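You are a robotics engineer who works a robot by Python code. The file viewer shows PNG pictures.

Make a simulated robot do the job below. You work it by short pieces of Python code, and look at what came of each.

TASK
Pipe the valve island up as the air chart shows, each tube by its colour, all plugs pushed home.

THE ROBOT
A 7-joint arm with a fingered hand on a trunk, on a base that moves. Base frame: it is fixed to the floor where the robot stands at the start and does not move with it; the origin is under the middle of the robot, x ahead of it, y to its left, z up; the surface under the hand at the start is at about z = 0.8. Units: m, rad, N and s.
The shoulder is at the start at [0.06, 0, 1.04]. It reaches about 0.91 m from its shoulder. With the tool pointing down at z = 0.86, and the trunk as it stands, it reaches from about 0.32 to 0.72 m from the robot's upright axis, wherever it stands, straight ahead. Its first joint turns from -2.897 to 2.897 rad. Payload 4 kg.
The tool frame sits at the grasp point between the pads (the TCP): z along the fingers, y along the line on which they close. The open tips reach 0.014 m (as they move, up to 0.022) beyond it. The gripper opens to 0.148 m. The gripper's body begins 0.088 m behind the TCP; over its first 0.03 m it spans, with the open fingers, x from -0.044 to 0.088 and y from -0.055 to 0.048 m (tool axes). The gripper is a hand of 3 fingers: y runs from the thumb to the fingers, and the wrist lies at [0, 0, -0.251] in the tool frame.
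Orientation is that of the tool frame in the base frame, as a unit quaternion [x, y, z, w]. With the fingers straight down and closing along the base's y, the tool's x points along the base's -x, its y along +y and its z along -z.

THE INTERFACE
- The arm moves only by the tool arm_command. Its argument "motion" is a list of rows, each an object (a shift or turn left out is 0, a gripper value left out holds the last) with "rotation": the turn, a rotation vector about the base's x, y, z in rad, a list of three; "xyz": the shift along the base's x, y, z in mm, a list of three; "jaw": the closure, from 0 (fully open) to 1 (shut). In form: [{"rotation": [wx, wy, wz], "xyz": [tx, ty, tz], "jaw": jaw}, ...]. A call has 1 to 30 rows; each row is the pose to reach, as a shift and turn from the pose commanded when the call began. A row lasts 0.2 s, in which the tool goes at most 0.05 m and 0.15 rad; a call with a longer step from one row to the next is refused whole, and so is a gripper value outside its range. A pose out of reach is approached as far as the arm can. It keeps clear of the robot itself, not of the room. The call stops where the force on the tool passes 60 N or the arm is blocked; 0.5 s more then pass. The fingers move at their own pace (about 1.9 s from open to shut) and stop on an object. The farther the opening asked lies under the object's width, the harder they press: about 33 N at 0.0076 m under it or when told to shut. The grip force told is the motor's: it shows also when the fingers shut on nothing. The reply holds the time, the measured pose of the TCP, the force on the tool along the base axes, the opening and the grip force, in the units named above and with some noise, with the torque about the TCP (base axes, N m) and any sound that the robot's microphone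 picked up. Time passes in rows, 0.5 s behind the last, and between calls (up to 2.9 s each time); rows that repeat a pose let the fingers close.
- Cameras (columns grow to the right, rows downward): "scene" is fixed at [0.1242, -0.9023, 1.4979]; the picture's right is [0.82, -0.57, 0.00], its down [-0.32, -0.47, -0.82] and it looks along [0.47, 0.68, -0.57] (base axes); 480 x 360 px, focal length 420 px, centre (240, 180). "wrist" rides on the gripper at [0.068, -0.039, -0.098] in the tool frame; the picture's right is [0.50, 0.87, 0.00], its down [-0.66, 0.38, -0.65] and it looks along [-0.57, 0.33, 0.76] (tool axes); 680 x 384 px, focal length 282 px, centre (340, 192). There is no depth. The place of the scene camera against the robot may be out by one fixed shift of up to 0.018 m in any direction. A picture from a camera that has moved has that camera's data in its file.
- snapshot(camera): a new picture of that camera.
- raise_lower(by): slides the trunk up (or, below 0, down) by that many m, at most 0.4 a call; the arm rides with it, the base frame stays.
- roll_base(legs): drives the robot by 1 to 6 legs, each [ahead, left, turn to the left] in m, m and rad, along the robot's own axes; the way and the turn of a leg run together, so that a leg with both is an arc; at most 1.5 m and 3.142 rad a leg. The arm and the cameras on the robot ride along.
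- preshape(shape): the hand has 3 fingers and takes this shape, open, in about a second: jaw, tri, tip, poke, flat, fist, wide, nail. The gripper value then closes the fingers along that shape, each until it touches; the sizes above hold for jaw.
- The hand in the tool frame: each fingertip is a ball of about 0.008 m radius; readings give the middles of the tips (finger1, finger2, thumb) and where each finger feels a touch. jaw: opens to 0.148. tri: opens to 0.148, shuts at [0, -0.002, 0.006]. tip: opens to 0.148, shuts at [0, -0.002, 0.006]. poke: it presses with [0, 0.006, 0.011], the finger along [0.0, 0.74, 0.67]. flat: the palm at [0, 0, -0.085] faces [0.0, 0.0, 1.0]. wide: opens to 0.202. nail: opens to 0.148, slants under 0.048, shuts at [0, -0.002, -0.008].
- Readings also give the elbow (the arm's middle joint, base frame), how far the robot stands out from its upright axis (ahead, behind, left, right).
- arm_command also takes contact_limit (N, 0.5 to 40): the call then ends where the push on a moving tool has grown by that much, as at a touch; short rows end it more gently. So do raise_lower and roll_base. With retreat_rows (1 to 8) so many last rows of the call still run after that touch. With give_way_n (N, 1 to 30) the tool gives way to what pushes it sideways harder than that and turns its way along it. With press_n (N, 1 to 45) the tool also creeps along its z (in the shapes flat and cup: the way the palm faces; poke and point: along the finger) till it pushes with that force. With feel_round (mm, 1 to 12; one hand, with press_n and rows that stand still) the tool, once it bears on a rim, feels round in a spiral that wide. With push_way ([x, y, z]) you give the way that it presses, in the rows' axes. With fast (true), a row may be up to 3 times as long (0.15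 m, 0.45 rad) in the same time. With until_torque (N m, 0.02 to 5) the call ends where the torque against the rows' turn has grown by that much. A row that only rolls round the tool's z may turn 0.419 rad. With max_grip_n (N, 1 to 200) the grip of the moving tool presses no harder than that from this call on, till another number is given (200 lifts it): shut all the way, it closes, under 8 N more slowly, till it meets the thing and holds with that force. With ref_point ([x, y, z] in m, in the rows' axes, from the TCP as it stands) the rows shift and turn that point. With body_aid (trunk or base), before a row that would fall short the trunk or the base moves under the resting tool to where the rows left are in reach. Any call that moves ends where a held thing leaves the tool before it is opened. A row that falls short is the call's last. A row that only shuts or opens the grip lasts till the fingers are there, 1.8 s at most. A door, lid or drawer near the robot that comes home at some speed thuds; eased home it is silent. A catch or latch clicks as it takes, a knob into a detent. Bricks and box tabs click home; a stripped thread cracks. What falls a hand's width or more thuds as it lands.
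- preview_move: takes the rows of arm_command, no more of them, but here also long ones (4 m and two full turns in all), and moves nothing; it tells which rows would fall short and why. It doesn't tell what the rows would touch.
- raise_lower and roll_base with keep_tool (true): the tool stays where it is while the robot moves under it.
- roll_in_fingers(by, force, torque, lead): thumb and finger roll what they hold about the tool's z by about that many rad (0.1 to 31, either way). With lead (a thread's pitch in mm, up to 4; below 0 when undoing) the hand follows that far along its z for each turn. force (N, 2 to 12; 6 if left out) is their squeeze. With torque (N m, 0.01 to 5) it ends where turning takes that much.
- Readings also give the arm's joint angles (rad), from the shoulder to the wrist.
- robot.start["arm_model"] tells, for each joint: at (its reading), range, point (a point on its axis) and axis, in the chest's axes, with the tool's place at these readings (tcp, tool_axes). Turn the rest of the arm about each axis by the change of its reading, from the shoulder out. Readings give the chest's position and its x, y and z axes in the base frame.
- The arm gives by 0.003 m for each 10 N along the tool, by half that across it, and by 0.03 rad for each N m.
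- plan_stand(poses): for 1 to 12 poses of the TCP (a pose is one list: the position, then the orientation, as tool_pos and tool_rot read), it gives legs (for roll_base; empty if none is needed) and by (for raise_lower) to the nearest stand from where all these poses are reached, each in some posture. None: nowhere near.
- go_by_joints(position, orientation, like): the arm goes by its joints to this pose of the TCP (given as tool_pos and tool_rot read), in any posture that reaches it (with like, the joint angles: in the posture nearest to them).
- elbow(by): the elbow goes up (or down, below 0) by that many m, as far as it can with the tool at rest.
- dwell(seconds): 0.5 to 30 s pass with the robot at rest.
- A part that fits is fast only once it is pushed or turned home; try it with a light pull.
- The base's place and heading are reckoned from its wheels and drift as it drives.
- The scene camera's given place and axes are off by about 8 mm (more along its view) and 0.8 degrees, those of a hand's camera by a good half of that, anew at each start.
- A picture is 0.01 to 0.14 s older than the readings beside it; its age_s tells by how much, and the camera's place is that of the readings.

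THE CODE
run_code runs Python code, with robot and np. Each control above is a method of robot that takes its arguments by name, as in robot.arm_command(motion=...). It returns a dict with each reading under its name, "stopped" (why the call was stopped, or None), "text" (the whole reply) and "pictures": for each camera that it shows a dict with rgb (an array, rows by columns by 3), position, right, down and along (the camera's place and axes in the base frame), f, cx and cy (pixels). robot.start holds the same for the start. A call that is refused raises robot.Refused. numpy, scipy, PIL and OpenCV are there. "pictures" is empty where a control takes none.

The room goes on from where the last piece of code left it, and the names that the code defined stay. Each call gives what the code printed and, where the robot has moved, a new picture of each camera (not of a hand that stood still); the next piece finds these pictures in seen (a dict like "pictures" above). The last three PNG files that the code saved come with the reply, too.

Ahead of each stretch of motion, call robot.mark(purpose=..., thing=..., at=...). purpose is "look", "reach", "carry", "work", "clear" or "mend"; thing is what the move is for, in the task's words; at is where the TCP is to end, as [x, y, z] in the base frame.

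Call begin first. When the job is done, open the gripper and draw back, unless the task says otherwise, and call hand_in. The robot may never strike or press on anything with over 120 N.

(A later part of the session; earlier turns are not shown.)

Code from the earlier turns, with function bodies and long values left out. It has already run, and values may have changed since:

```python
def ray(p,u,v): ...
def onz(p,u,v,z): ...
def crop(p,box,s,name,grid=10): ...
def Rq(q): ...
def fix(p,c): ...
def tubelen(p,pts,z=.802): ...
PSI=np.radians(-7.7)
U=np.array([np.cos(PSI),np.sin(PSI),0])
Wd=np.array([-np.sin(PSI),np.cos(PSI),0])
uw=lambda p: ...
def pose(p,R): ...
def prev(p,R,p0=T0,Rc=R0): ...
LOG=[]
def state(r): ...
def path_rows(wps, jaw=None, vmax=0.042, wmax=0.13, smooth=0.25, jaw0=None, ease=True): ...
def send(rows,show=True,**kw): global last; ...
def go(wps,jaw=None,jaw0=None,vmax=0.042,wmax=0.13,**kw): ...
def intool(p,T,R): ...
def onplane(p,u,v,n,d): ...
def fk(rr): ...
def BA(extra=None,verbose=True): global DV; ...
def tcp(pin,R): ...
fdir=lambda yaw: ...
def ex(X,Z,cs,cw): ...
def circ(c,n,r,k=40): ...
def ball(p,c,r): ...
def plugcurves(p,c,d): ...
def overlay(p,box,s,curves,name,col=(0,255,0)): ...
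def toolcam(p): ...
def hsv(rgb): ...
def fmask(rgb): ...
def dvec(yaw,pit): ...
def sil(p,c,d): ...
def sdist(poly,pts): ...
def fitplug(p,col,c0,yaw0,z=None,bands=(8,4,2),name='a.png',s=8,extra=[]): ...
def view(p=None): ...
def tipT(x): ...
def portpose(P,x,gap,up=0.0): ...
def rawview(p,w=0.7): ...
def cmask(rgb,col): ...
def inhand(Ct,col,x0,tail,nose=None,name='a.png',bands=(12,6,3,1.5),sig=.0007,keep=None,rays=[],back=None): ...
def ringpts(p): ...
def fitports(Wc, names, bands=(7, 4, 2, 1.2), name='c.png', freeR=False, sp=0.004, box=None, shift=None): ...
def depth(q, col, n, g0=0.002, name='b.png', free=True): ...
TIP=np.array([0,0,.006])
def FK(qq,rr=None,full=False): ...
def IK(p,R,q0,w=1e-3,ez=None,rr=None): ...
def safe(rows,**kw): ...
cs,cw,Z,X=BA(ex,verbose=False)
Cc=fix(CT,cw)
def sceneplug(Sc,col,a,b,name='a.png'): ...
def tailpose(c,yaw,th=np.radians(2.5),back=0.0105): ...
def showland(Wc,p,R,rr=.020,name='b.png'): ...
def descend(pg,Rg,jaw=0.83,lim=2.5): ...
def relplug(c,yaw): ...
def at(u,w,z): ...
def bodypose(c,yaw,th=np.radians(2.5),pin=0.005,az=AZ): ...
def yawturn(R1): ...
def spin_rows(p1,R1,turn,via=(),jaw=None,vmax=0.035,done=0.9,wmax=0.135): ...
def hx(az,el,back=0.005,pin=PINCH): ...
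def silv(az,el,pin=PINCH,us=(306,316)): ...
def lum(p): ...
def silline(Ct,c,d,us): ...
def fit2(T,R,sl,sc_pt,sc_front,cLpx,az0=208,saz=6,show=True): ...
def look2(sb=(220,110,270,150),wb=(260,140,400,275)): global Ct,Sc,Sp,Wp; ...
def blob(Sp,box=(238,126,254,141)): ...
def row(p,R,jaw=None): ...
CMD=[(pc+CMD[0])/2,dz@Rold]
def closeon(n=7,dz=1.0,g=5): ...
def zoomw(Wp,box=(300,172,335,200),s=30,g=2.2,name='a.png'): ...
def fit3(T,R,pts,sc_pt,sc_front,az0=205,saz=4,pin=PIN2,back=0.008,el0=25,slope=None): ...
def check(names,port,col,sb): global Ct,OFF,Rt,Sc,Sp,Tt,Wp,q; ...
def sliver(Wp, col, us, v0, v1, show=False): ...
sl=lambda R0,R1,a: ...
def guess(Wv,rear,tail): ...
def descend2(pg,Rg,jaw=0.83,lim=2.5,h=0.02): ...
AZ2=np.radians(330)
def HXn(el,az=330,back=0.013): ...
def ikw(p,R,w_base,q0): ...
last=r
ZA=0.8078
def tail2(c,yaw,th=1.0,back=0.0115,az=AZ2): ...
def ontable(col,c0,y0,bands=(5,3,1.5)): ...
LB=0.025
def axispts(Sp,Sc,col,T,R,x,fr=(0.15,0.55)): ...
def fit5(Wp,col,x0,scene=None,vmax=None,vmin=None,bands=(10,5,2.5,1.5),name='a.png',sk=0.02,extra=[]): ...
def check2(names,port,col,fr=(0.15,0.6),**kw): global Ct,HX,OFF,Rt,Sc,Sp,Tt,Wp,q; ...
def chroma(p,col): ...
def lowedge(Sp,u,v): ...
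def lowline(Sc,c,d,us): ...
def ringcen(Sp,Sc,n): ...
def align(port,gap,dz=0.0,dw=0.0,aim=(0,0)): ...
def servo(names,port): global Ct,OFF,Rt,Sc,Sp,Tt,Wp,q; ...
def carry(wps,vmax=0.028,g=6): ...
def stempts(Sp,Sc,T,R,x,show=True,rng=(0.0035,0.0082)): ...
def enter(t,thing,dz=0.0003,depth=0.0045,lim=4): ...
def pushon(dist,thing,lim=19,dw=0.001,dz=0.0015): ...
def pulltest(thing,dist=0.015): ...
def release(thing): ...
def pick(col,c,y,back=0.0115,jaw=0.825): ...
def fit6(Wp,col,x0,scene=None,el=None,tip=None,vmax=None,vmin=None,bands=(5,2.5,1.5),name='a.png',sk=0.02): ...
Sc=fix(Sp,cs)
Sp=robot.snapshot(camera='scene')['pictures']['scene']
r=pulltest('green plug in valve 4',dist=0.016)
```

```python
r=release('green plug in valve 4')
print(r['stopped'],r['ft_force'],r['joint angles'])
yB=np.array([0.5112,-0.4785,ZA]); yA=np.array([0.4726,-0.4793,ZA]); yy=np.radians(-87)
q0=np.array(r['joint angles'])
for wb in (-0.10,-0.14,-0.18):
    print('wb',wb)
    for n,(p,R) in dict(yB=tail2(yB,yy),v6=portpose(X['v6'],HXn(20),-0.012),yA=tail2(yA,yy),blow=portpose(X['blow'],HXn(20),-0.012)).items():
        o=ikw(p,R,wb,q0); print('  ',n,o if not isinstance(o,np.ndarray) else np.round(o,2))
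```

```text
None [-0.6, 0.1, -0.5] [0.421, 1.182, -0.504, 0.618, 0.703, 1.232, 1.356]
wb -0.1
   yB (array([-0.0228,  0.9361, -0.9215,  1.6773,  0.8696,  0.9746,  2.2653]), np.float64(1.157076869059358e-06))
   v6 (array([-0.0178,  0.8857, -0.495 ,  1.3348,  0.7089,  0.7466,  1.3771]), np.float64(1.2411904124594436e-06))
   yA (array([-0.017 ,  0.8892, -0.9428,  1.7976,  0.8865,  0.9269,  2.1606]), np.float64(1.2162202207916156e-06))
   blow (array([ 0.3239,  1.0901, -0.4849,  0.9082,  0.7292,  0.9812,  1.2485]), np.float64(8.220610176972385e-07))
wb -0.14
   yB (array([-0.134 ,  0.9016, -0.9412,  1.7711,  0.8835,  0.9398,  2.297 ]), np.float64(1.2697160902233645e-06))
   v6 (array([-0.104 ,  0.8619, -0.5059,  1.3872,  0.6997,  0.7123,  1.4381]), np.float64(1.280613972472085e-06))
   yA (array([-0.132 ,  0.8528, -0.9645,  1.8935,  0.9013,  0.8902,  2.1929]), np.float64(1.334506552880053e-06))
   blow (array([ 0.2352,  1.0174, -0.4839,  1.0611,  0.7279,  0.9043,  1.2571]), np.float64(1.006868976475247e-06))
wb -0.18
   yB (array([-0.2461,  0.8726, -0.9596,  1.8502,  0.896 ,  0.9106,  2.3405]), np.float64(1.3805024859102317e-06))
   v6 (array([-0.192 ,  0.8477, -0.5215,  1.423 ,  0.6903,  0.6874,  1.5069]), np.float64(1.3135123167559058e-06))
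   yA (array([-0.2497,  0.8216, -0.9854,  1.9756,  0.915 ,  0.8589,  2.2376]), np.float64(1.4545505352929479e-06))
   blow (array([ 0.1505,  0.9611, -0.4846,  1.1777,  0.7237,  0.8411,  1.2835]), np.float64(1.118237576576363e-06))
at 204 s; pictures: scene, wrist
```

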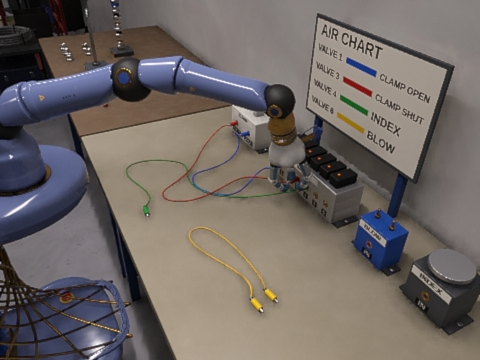

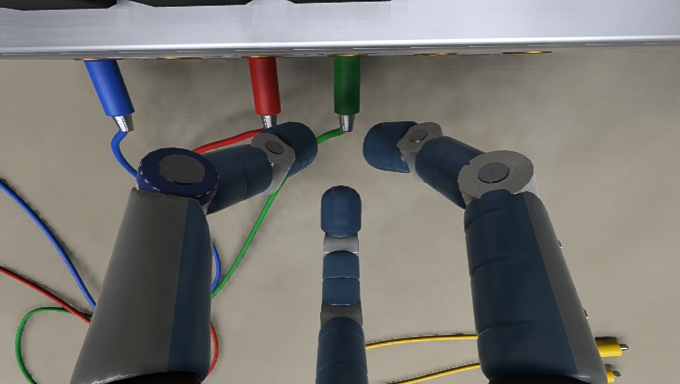

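```python
D=0.304
pg,Rg=tail2(yB,yy)
ph=pg+[0,0,0.04]
robot.mark(purpose='reach',thing='yellow plug (for valve 6)',at=[float(v) for v in ph])
hd=last['robot x, y, heading'][2]; sh=D*np.array([-np.sin(hd),np.cos(hd),0])
p0=CMD[0].copy()
rows=path_rows([(p0-U*0.04+[0,0,0.008],sl(CMD[1],Rg,0.15)),(ph+sh,Rg)],jaw=0.8,vmax=0.035)
r=safe(rows,show=False); print(len(rows),r['stopped'],r['joint angles'],r['tool_pos'])
if not r['stopped']:
    b0=np.array(r['robot x, y, heading']); T0=np.array(r['tool_pos'])
    r=robot.roll_base(legs=[[-0.002,-D,0]]); last=r
    print(r['text'])
    CMD[0],CMD[1]=state(r)
```

```text
13 None [-0.101, 0.756, -0.873, 1.761, 0.681, 0.934, 2.429] [0.5495, -0.1548, 0.8564]
time: 209.7
tool_pos: [0.5083, -0.4576, 0.8562]
tool_rot: [-0.529, 0.848, -0.012, -0.009]
ft_force: [0.7, 0.5, -0.2]
ft_torque: [0.0, 0.02, -0.04]
width: 0.0299
gripper_force: 0.1
shape: jaw
fingertips: [[0.0193, 0.0109, 0.006], [-0.0197, 0.0107, 0.0056], [-0.0007, -0.0237, 0.0063]]
joint angles: [-0.101, 0.757, -0.873, 1.759, 0.679, 0.935, 2.429]
elbow: [0.3805, -0.1951, 1.2684]
trunk travel left (down, up): [-0.475, 0.115]
robot x, y, heading: [0.0727, -0.1559, -0.125]
stands out: [0.535, 0.354, 0.32, 0.347]
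chest position: [0.0731, -0.1575, 1.0403]
chest axes: [[0.9925, -0.122, 0.0], [0.122, 0.9925, 0.0002], [-0.0001, -0.0002, 1.0]]
at 210 s; pictures: scene, wrist
```

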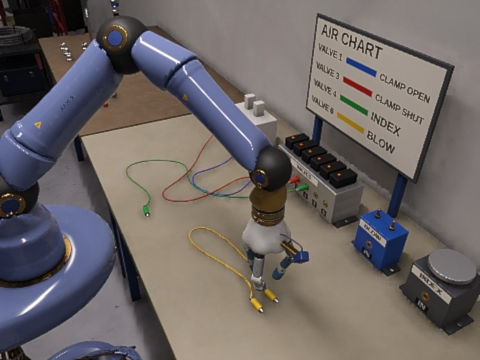

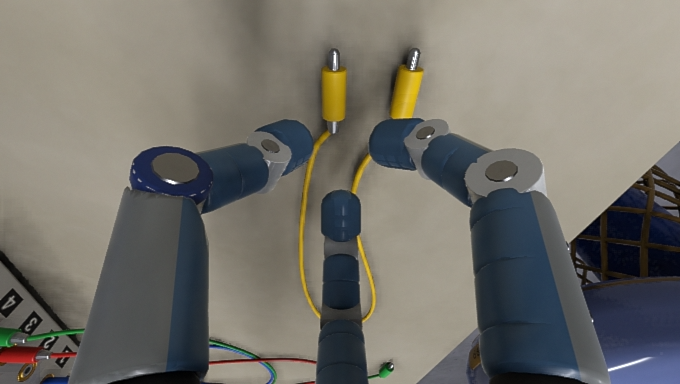

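```python
Wv=view()
c,y=guess(Wv,(334,118),(334,135)); c=onz(Wv,334,94,ZA); y=yy
c,y=fitplug(Wv,'yellow',c,y,z=ZA,bands=(10,4,2))
cA=onz(Wv,407,94,ZA); cA,yA_=fitplug(Wv,'yellow',cA,yy,z=ZA,bands=(10,4,2),name='c.png')
showland(Wv,*tail2(c,y))
print(c-yB,cA-yA)
```

```text
plug [ 0.513  -0.4754  0.8078] yaw -86.7 n 243 rms 0.53
plug [ 0.475  -0.4785  0.8078] yaw -90.3 n 229 rms 0.39
[0.0018 0.0031 0.    ] [0.0024 0.0008 0.    ]
at 210 s; pictures: a.png, c.png, b.png
```

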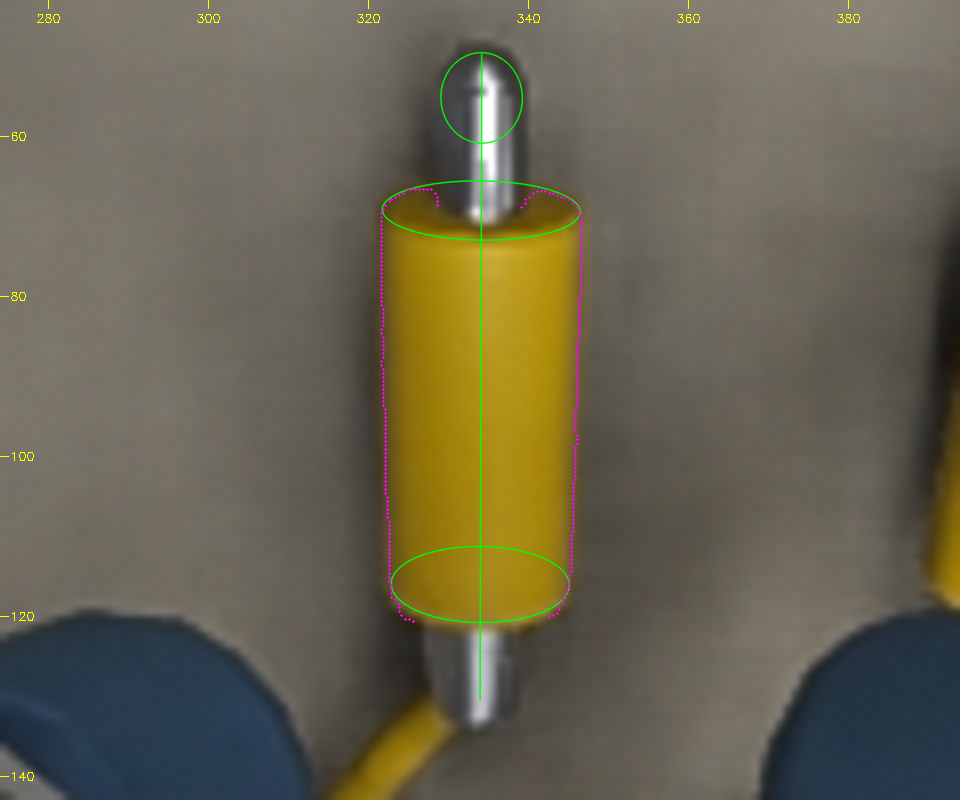

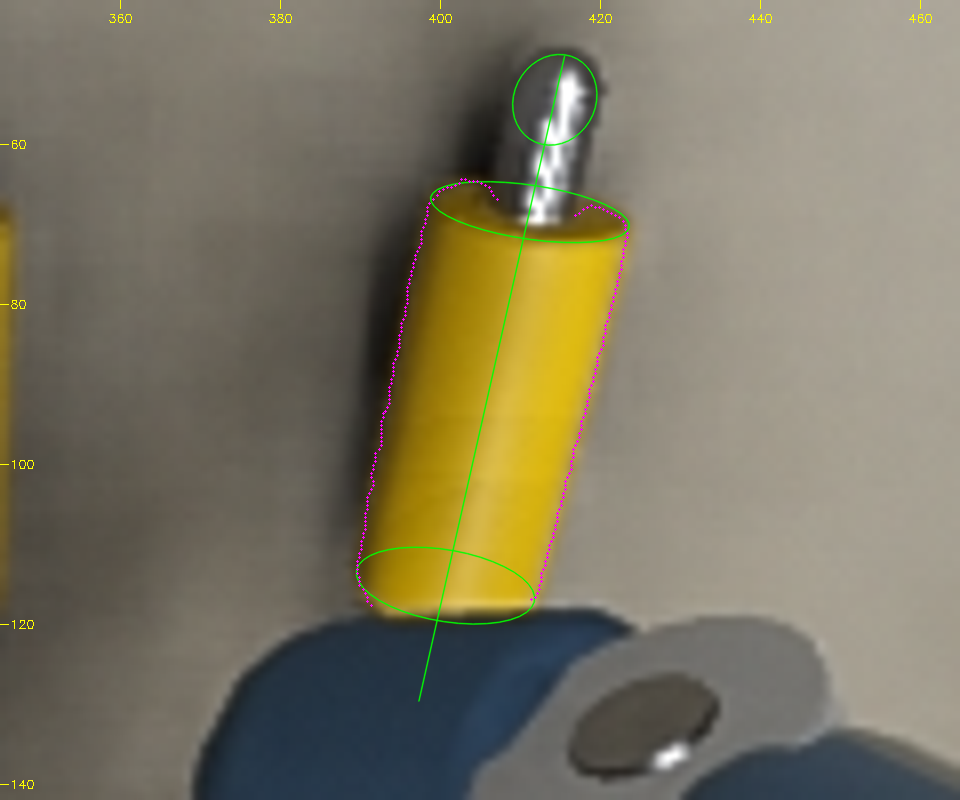

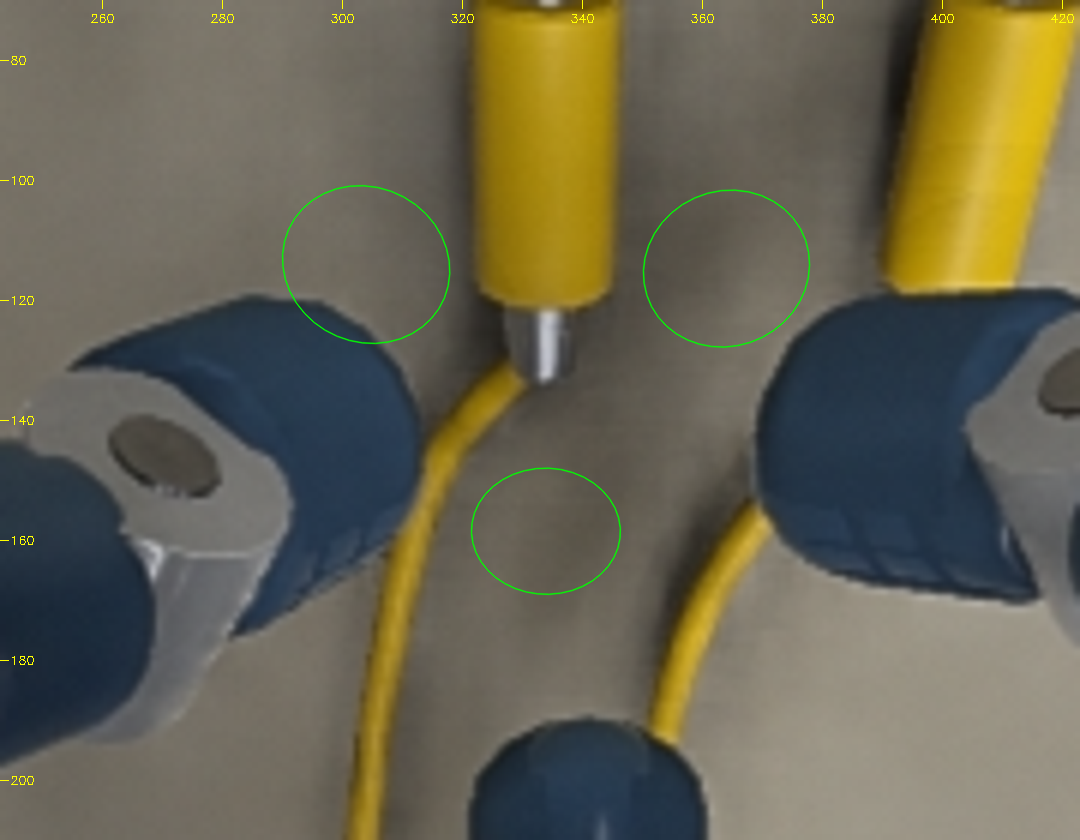

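```python
pg,Rg=tail2(c,y)
robot.mark(purpose='reach',thing='yellow plug (for valve 6)',at=[float(v) for v in pg])
o=pick('yellow',c,y)
print(o)
```

```text
stopped in row 9: the force on the tool changed by as much as was asked; the commanded pose now lies on the row's line, as far along as the tool got [0.8, -0.5, 1.9] [None, [-0.0161, 0.0098, 0.0148], None] z-plan -0.9
plug [ 0.5137 -0.4753  0.8078] yaw -86.8 n 305 rms 0.6
rear face fwd,left [12.9  0.2] az 330.2
time: 214.4
tool_pos: [0.5124, -0.45, 0.8145]
tool_rot: [-0.525, 0.851, -0.011, -0.006]
ft_force: [-0.1, 1.8, 5.9]
mean force: [0.01, 1.09, 4.84]
ft_torque: [0.04, 0.0, 0.01]
width: 0.0024
gripper_force: 5.6
fingertips: [[0.0114, 0.0055, 0.0061], [-0.0033, 0.0026, 0.0064], [0.0006, -0.0104, 0.0065]]
touch: [[0.0083, 0.0007, 0.0086], [-0.0034, 0.0015, 0.0152], [0.002, -0.0072, 0.0101]]
joint angles: [-0.07, 0.82, -0.808, 1.778, 0.747, 0.86, 2.402]
joints allow a turn about the tool's z of: [0.873, -6.283]
trunk travel left (down, up): [-0.475, 0.115]
err mm [ 0.3 -0.3  1.6] deg [0. 0. 0.]
plug [ 0.5122 -0.477   0.8078] yaw -86.0 n 271 rms 0.57
rear face fwd,left [14.6 -1.6] az 329.4
(array([ 0.5122, -0.477 ,  0.8078]), np.float64(-1.5017976738322014))
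at 214 s; pictures: scene, wrist, a.png, b.png
```

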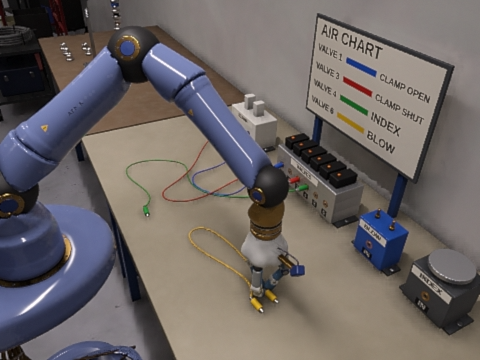

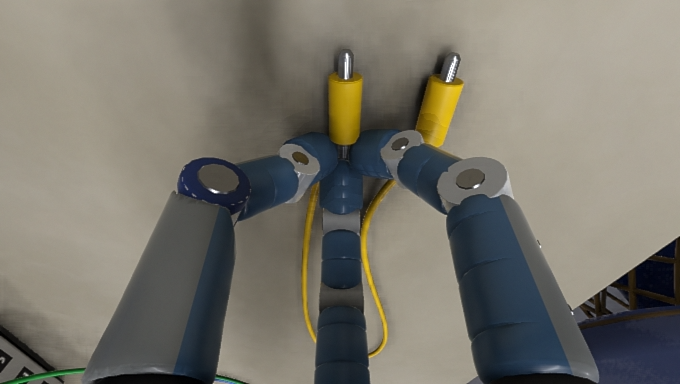

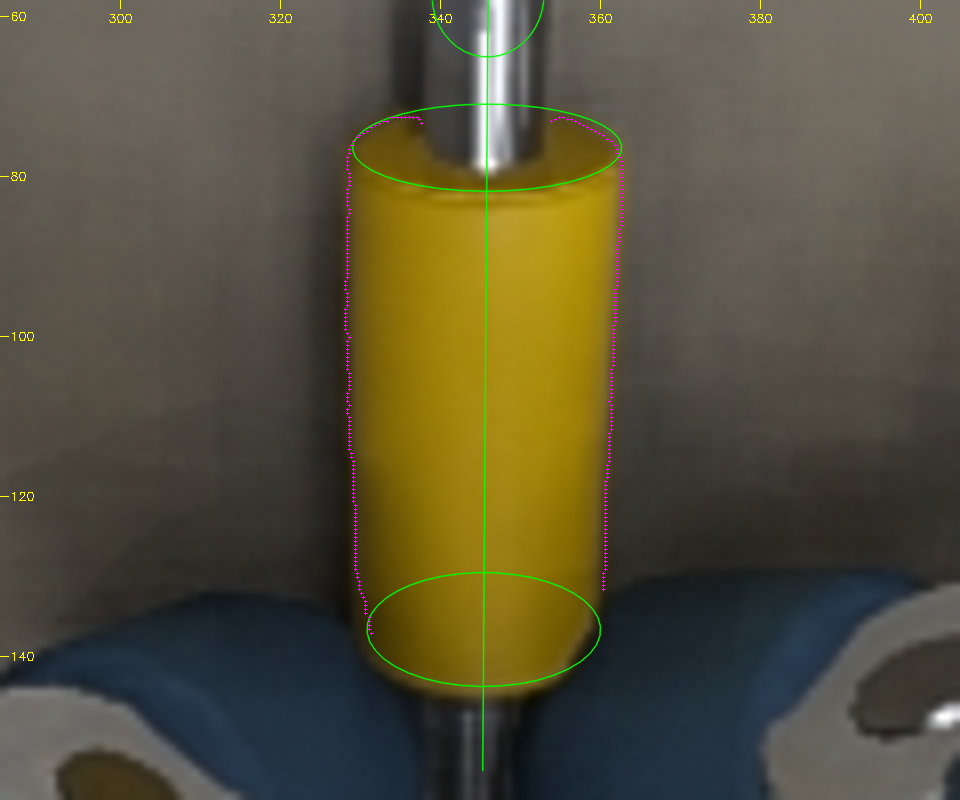

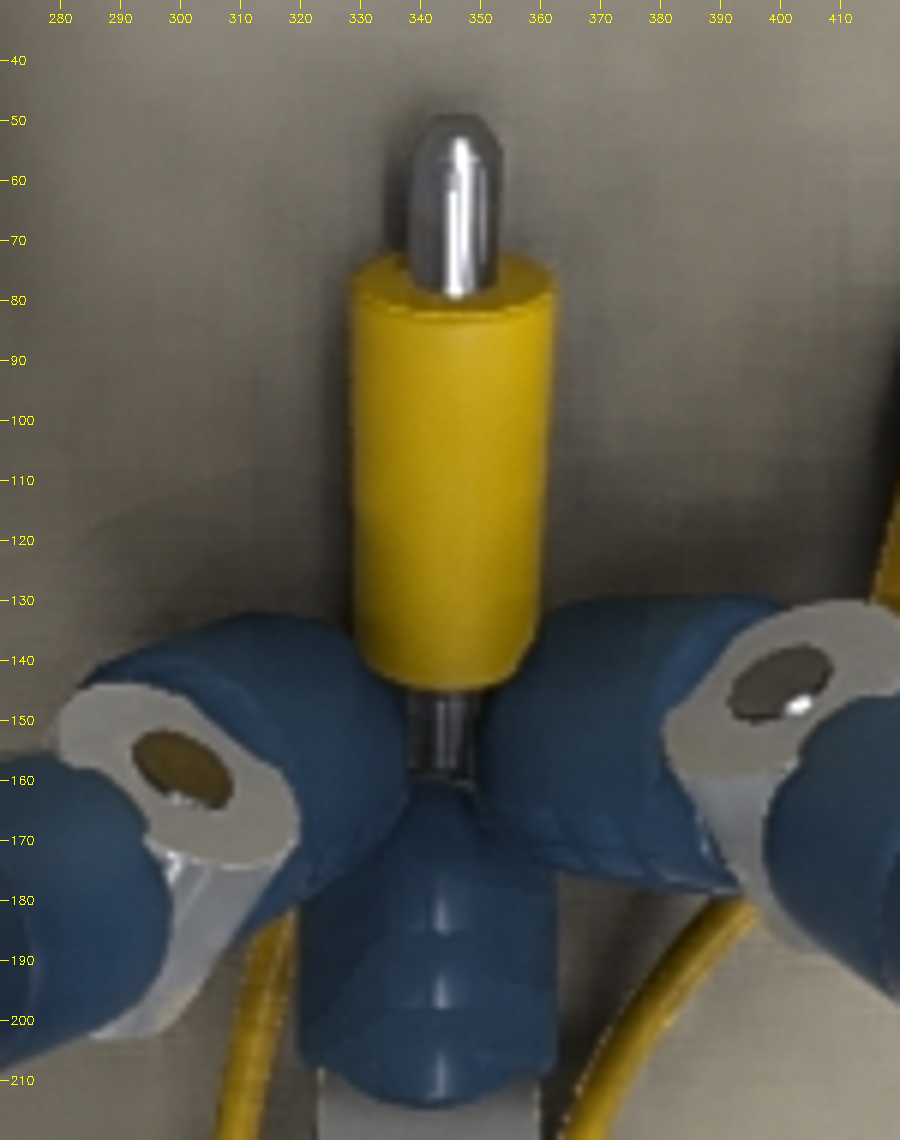

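```python
HX=HXn(22,330,0.013)
pv,Rv=portpose(X['v6'],HX,0.024); pv=pv+[0,0,0.003]
p0,R0=CMD[0].copy(),CMD[1].copy()
robot.mark(purpose='carry',thing='yellow plug to valve 6',at=[float(v) for v in pv])
r=carry([(p0+[0,0,0.04]+U*0.015+Wd*0.01,sl(R0,Rv,0.12)),(pv-U*0.035+[0,0,0.006]-Wd*0.01,sl(R0,Rv,0.9)),(pv,Rv)])
look2((295,185,345,225),(270,10,410,175))
```

```text
16
time: 218.4
tool_pos: [0.7045, -0.3509, 0.8584]
tool_rot: [0.928, -0.323, 0.182, -0.036]
ft_force: [0.7, -0.3, 0.3]
ft_torque: [-0.02, -0.02, 0.0]
width: 0.0013
gripper_force: 5.4
fingertips: [[0.0069, 0.0056, 0.0047], [-0.0008, 0.0007, 0.004], [-0.0006, -0.0076, 0.0049]]
joint angles: [-0.049, 0.726, -0.394, 1.593, 0.634, 0.571, 1.424]
joints allow a turn about the tool's z of: [1.92, -5.585]
trunk travel left (down, up): [-0.475, 0.115]
stopped in row 16: the held thing left the tool; the commanded pose is now the measured one
err mm [0. 0. 0.] deg [0. 0. 0.]
at 218 s; pictures: scene, wrist, a.png, b.png
```

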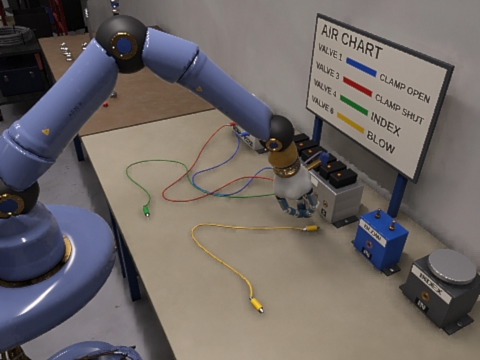

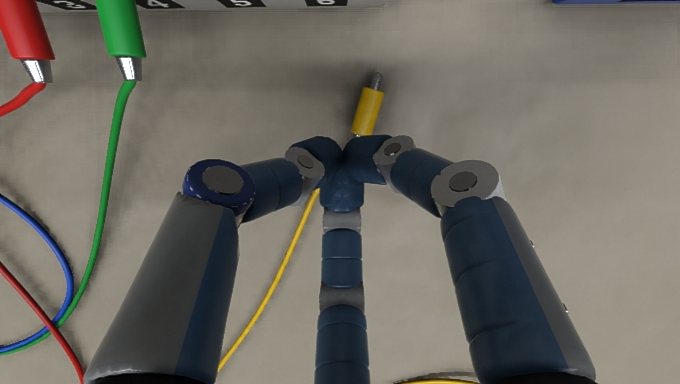

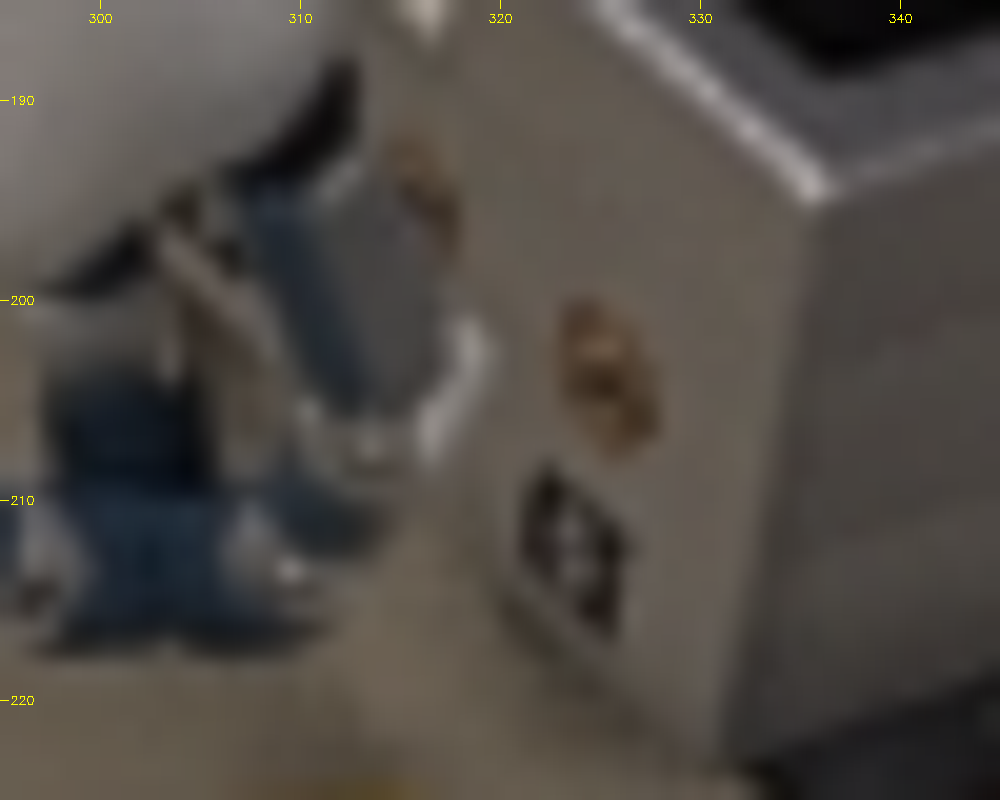

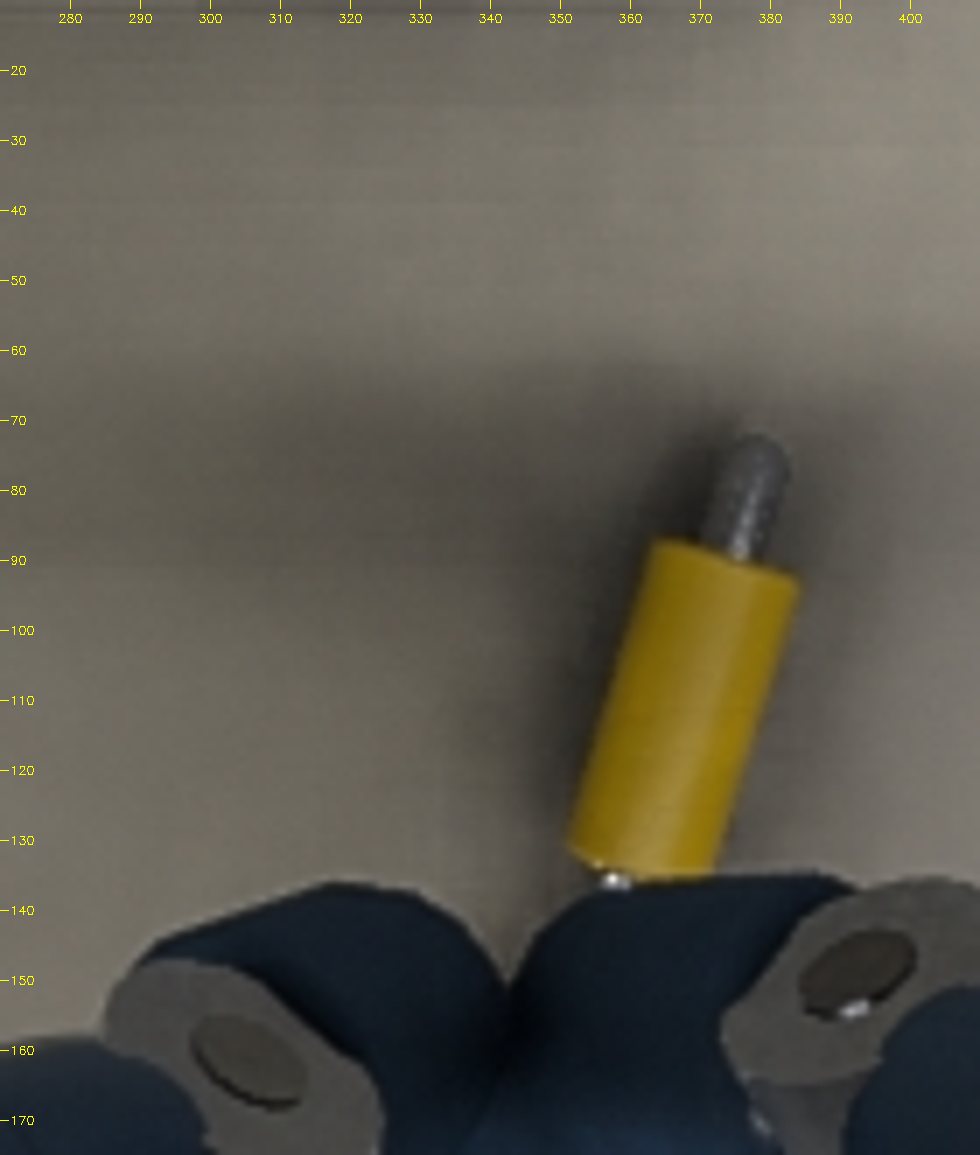

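```python
Wv=view()
c=onz(Wv,368,112,ZA); c,y=fitplug(Wv,'yellow',c,np.radians(-22),z=ZA,bands=(10,4,2))
print('plug uw',np.round(uw(c),4),'yaw rel',np.degrees(y-PSI))
pg,Rg=tail2(c,y); print('tcp',np.round(uw(pg),4),'cam',np.round(uw(pg+Rg@Cc['position']),4))
crop(Sp,(290,150,380,240),11,'b.png')
def onu(cam,px,u):
    o=cam['position']; d=ray(cam,*px); 
    if isinstance(d,tuple): d=d[-1]
    return o+d*(u-U@o)/(U@d)
print(np.round(uw(onu(Sc,(336,194.5),0.819)),4),np.round(uw(onu(Sc,(331,223.5),0.819)),4))
for L in LOG:
    if L.get('mean force') is not None and L['gripper_force']>3 and L['tool_pos'][2]<0.818 and L['time']>100: print(L['time'],L['width'],L['gripper_force'],L['tool_pos'][2],L['mean force'][2],np.round(np.array(L['fingertips'])[:,:2]*1000,1).tolist())
```

```text
plug [ 0.7255 -0.3695  0.8078] yaw -23.9 n 216 rms 0.27
plug uw [ 0.7685 -0.2689  0.8078] yaw rel -16.15376655489067
tcp [ 0.7453 -0.2622  0.8153] cam [ 0.8173 -0.2815  0.9155]
[ 0.819  -0.2825  0.9014] [ 0.819  -0.2844  0.8121]
119.8 0.0138 5.0 0.8162 1.76 [[6.6, 3.1], [-10.8, 7.3], [0.4, -11.3]]
133.9 0.0013 5.0 0.8151 3.74 [[9.6, 6.7], [-4.4, 2.4], [-0.2, -11.9]]
169.4 0.0024 3.3 0.8165 4.29 [[12.0, 7.1], [-6.1, 3.4], [0.0, -10.4]]
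187.5 0.0014 4.8 0.816 5.55 [[9.4, 5.5], [-5.4, 3.5], [-0.1, -9.7]]
214.4 0.0024 5.6 0.8145 4.84 [[11.4, 5.5], [-3.3, 2.6], [0.6, -10.4]]
at 218 s; pictures: a.png, b.png
```

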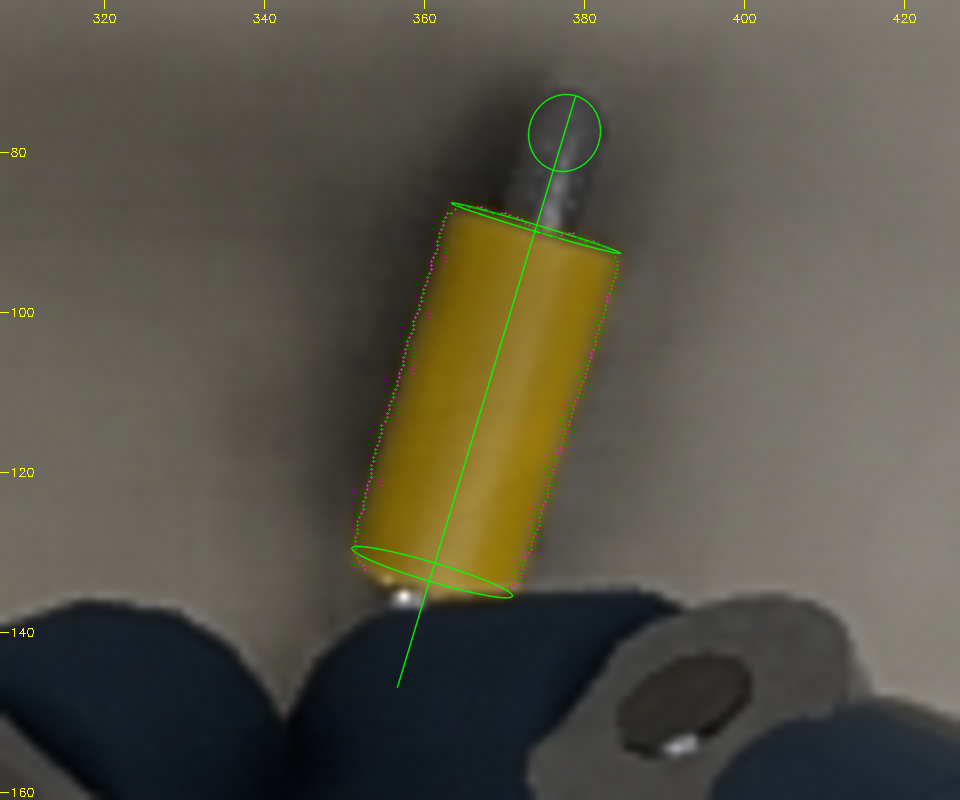

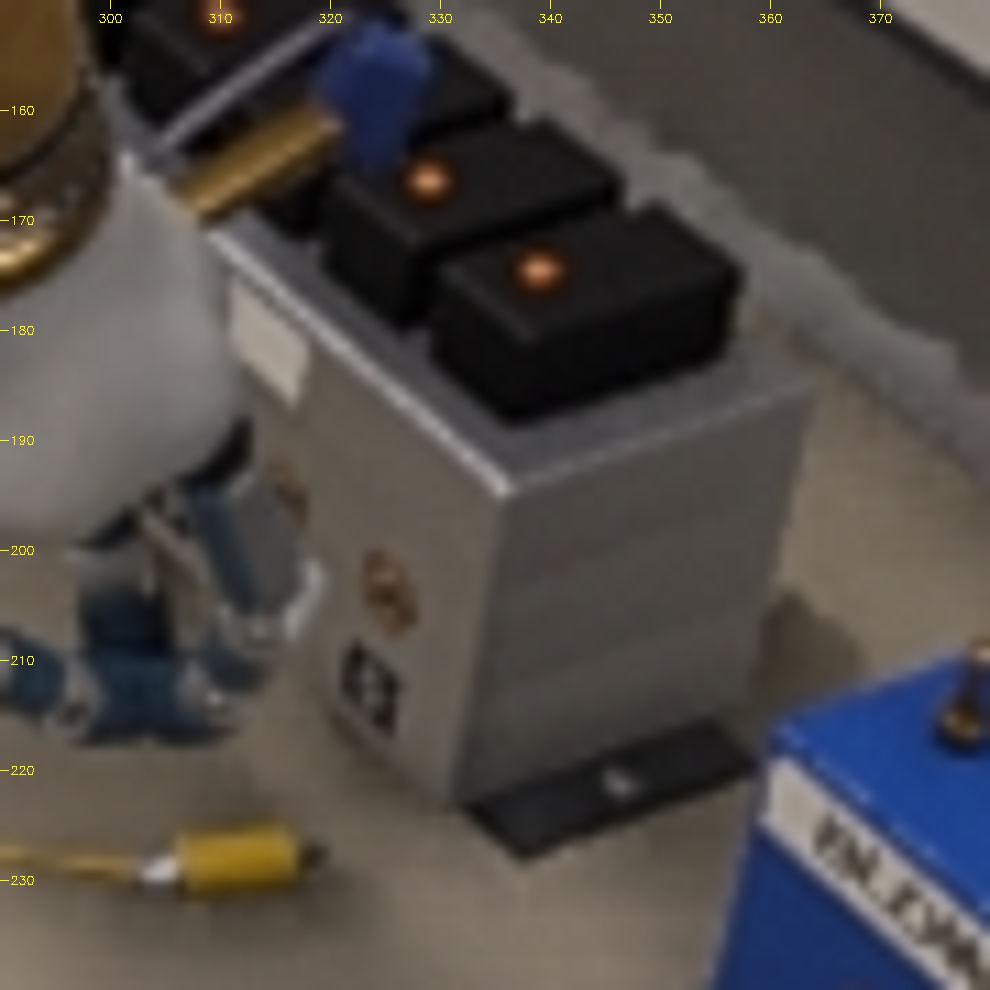

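```python
f0=dvec(AZ2,0); l0=dvec(AZ2-np.pi/2,0)
def flz(v): return None if v is None else np.round([np.array(v)@f0*1000,np.array(v)@l0*1000,v[2]*1000],1).tolist()
for i,L in enumerate(LOG):
    if L.get('mean force') is not None and L['gripper_force']>3 and L['tool_pos'][2]<0.818 and L['time']>125:
        for M in LOG[i-1:i+3]:
            print(M['time'],'z',M['tool_pos'][2],'Fz',M['ft_force'][2],'g',M['gripper_force'],'tips',[flz(v) for v in M['fingertips']],'touch',[flz(v) for v in M['touch']] if M.get('touch') else None, (M['stopped'] or '')[:40])
        print()
print(TIP)
```

```text
132.1 z 0.8146 Fz 0.8 g 0.0 tips [[12.0, -18.7, 6.8], [-22.8, 0.7, 6.3], [11.5, 19.8, 6.8]] touch [None, [-22.6, -1.9, 15.5], None] stopped in row 7: the force on the tool 
133.9 z 0.8151 Fz 2.7 g 5.0 tips [[5.0, -10.6, 7.0], [-5.0, 0.1, 6.7], [5.8, 10.4, 5.7]] touch [[4.8, -3.9, 7.9], [-2.8, -1.7, 13.6], [7.9, 4.3, 8.7]] 
136.4 z 0.8583 Fz 0.4 g 7.0 tips [[1.5, -7.7, 5.3], [-4.7, -0.7, 5.7], [5.0, 9.1, 6.6]] touch [None, None, [4.0, 1.7, 8.6]] 
138.2 z 0.8568 Fz -0.5 g 5.4 tips [[1.5, -7.7, 5.3], [-4.7, -0.7, 5.7], [3.8, 7.7, 5.4]] touch [None, None, [4.9, 2.0, 8.4]] 

167.5 z 0.8166 Fz 1.8 g 0.0 tips [[11.1, -20.4, 5.8], [-20.8, -0.1, 5.8], [10.9, 19.5, 6.7]] touch [None, [-21.4, 1.6, 15.0], None] stopped in row 7: the force on the tool 
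169.4 z 0.8165 Fz 6.9 g 3.3 tips [[6.8, -12.1, 6.0], [-7.0, 0.1, 7.7], [5.2, 9.0, 6.5]] touch [[7.2, -4.7, 9.2], [-6.3, -0.1, 15.8], None] 
172.4 z 0.8558 Fz -0.1 g 3.1 tips [[4.4, -8.3, 5.9], [-5.4, -0.6, 6.1], [5.2, 9.0, 6.5]] touch [[4.3, -3.8, 8.7], None, None] 
174.1 z 0.8574 Fz 0.0 g 2.7 tips [[4.4, -8.3, 5.9], [-5.4, -0.6, 6.1], [5.6, 8.5, 7.4]] touch [[4.4, -3.8, 9.9], None, None] 

185.7 z 0.816 Fz 0.7 g 0.1 tips [[11.2, -18.5, 5.6], [-20.5, -0.4, 6.7], [11.1, 18.0, 5.7]] touch [None, [-19.0, 0.6, 15.6], None] stopped in row 6: the force on the tool 
187.5 z 0.816 Fz 4.8 g 4.8 tips [[5.4, -9.5, 5.8], [-6.4, -0.3, 5.8], [4.8, 8.5, 6.0]] touch [[6.6, -4.5, 7.1], [-5.3, 0.8, 14.8], [5.7, 2.5, 8.0]] 
194.4 z 0.8542 Fz -0.6 g 2.8 tips [[4.5, -9.8, 4.4], [-5.3, -0.0, 7.3], [5.0, 9.3, 6.6]] touch [[4.3, -3.8, 7.2], None, [5.2, 2.2, 9.1]] 
196.1 z 0.8578 Fz 0.1 g 3.2 tips [[4.7, -10.2, 5.4], [-5.3, -0.0, 7.3], [5.0, 9.3, 6.6]] touch [[4.7, -3.0, 8.6], None, None] 

212.5 z 0.8144 Fz 1.9 g 0.1 tips [[9.6, -18.6, 6.1], [-20.5, -0.5, 5.5], [10.4, 18.2, 6.1]] touch [None, [-18.8, -0.4, 14.8], None] stopped in row 9: the force on the tool 
214.4 z 0.8145 Fz 5.9 g 5.6 tips [[7.1, -10.5, 6.1], [-4.2, -0.6, 6.4], [5.7, 8.7, 6.5]] touch [[6.8, -4.8, 8.6], [-3.7, 0.4, 15.2], [5.3, 5.2, 10.1]] 
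218.4 z 0.8584 Fz 0.3 g 5.4 tips [[3.2, -8.3, 4.7], [-1.0, -0.2, 4.0], [3.3, 6.9, 4.9]] touch None stopped in row 16: the held thing left t

[0.    0.    0.006]
at 218 s; pictures: none, as the robot has not moved
```

```python
pg,Rg=tail2(c,y-np.radians(2),back=0.0105)
robot.mark(purpose='mend',thing='regrip the dropped yellow plug',at=[float(v) for v in pg+[0,0,0.026]])
r=safe(path_rows([(pg+[0,0,0.026],Rg)],jaw=0.825,vmax=0.02),max_grip_n=4,show=False); print(r['stopped'],r['ft_force'],r['tool_pos'])
Wv=view(); c,y=fitplug(Wv,'yellow',c,y,z=ZA,bands=(10,4,2)); showland(Wv,*tail2(c,y,back=0.0105))
Sp=robot.snapshot(camera='scene')['pictures']['scene']; crop(Sp,(280,150,370,240),11,'c.png')
```

```text
None [-0.3, 0.1, 0.5] [0.7026, -0.3604, 0.8428]
plug [ 0.7249 -0.369   0.8078] yaw -24.5 n 255 rms 0.46
at 221 s; pictures: scene, wrist, a.png, b.png, c.png
```

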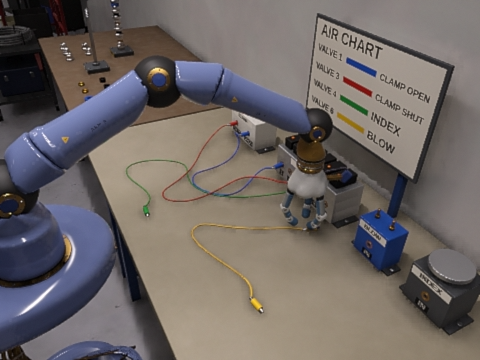

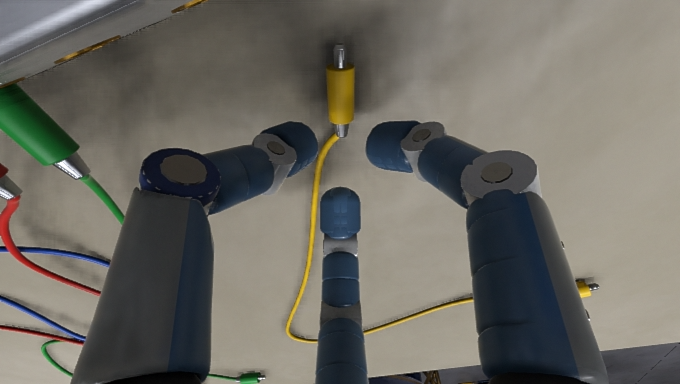

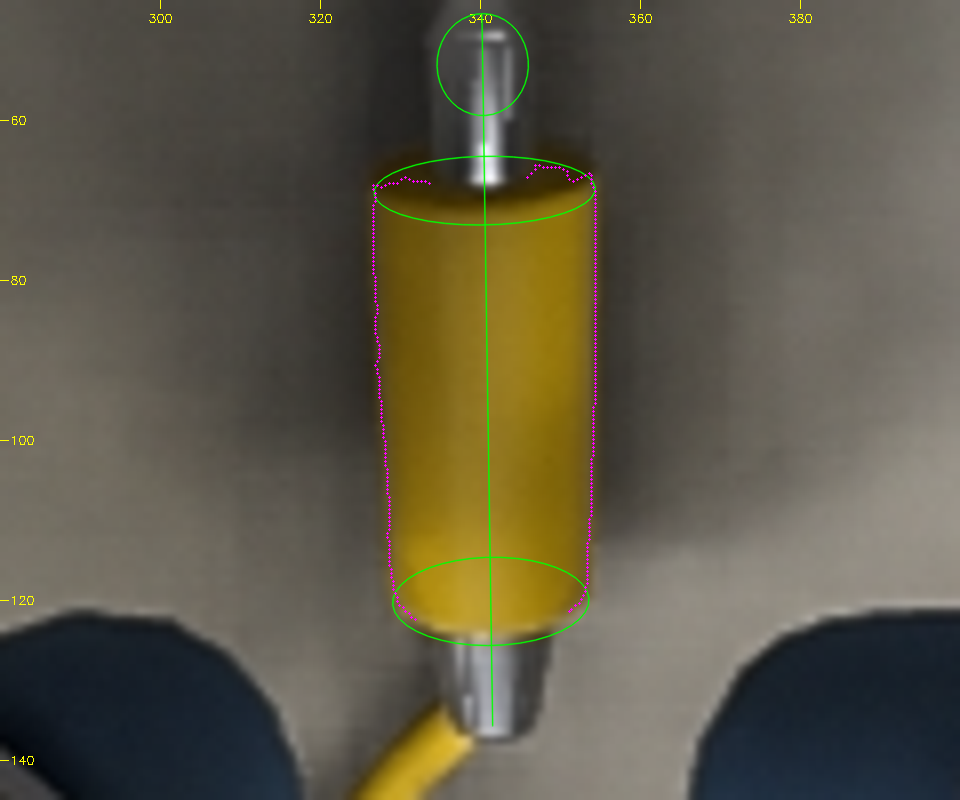

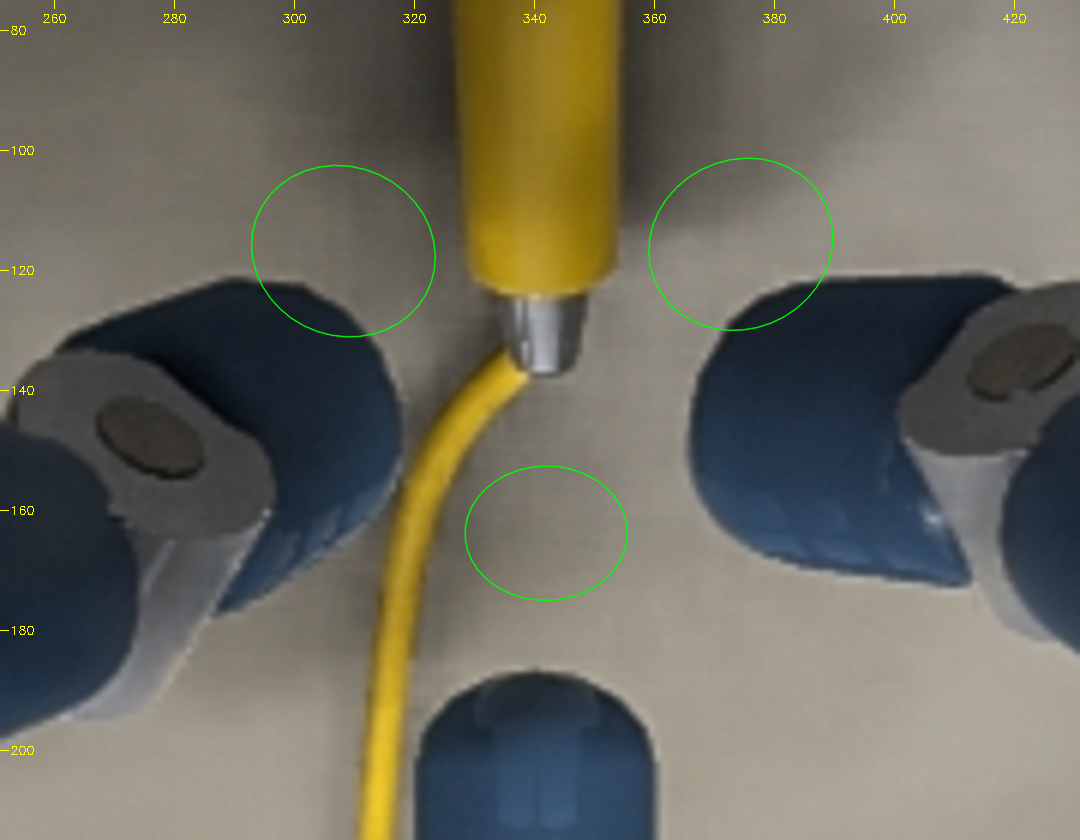

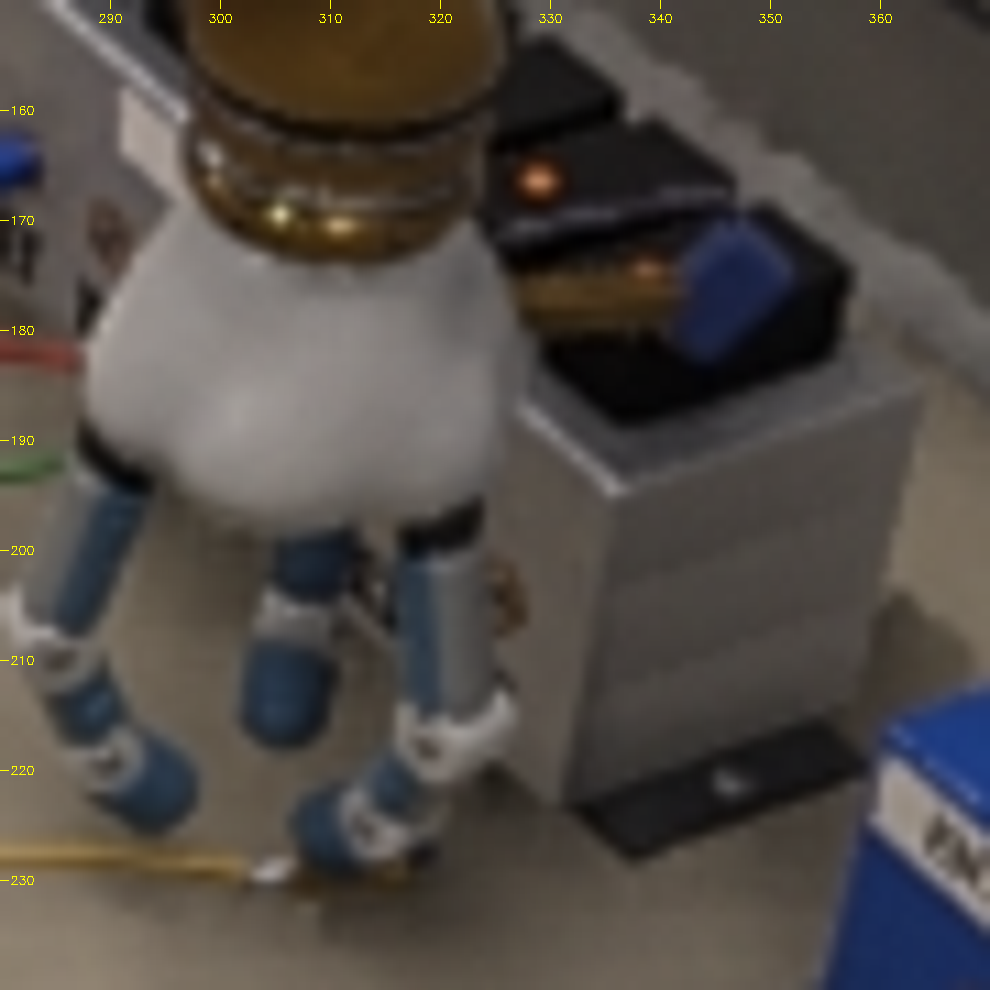

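```python
def pick2(col,c,y,back=0.0105,jaw=0.825,g=4,th=0.5):
    pg,Rg=tail2(c,y,back=back,th=th)
    r=descend2(pg,Rg,jaw=jaw,h=min(0.02,CMD[0][2]-pg[2]-0.006))
    if not r['stopped'] or abs(r['tool_pos'][2]-pg[2])>0.004: print('check contact'); return None
    c,y=ontable(col,c+np.r_[(CMD[0]-pg)[:2],0],y,bands=(8,4,2))
    R=Rq(last['tool_rot']); T=np.r_[CMD[0][:2],0.8153]
    rear=c-fdir(y)*LB/2-T-R@TIP; e=rear-fdir(y)*back; e[2]=0
    if np.linalg.norm(e)>0.004: print('off by',e); return c,y
    rows=[{'xyz':[0,0,-1.5],'jaw':1.0} for i in range(7)]
    r=send(rows,max_grip_n=g,show=False)
    print(r['time'],'g',r['gripper_force'],'Fz',r['mean force'],'tips',[flz(v) for v in r['fingertips']],'touch',[flz(v) for v in r['touch']])
    c,y=ontable(col,c+fdir(y)*0.001,y)
    crop(view(),(270,30,420,220),6,'b.png')
    return c,y
pg,Rg=tail2(c,y,back=0.0105)
robot.mark(purpose='mend',thing='regrip the dropped yellow plug',at=[float(v) for v in pg])
o=pick2('yellow',c,y)
```

```text
stopped in row 6: the force on the tool changed by as much as was asked; the commanded pose now lies on the row's line, as far along as the tool got [0.1, -0.1, 1.5] [None, [-0.0164, 0.0097, 0.0146], None] z-plan 0.4
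plug [ 0.7237 -0.3688  0.8078] yaw -24.0 n 260 rms 0.42
rear face fwd,left [ 9.5 -0.7] az 329.5
224.9 g 4.2 Fz [-0.25, 0.44, 4.91] tips [[6.1, -11.4, 4.9], [-3.2, -0.2, 5.6], [5.4, 9.1, 4.7]] touch [[4.3, -4.5, 7.9], [-1.7, -0.0, 12.9], None]
plug [ 0.7303 -0.3732  0.8078] yaw -25.1 n 227 rms 0.52
rear face fwd,left [17.4 -1.7] az 330.6
at 226 s; pictures: scene, wrist, a.png, b.png
```

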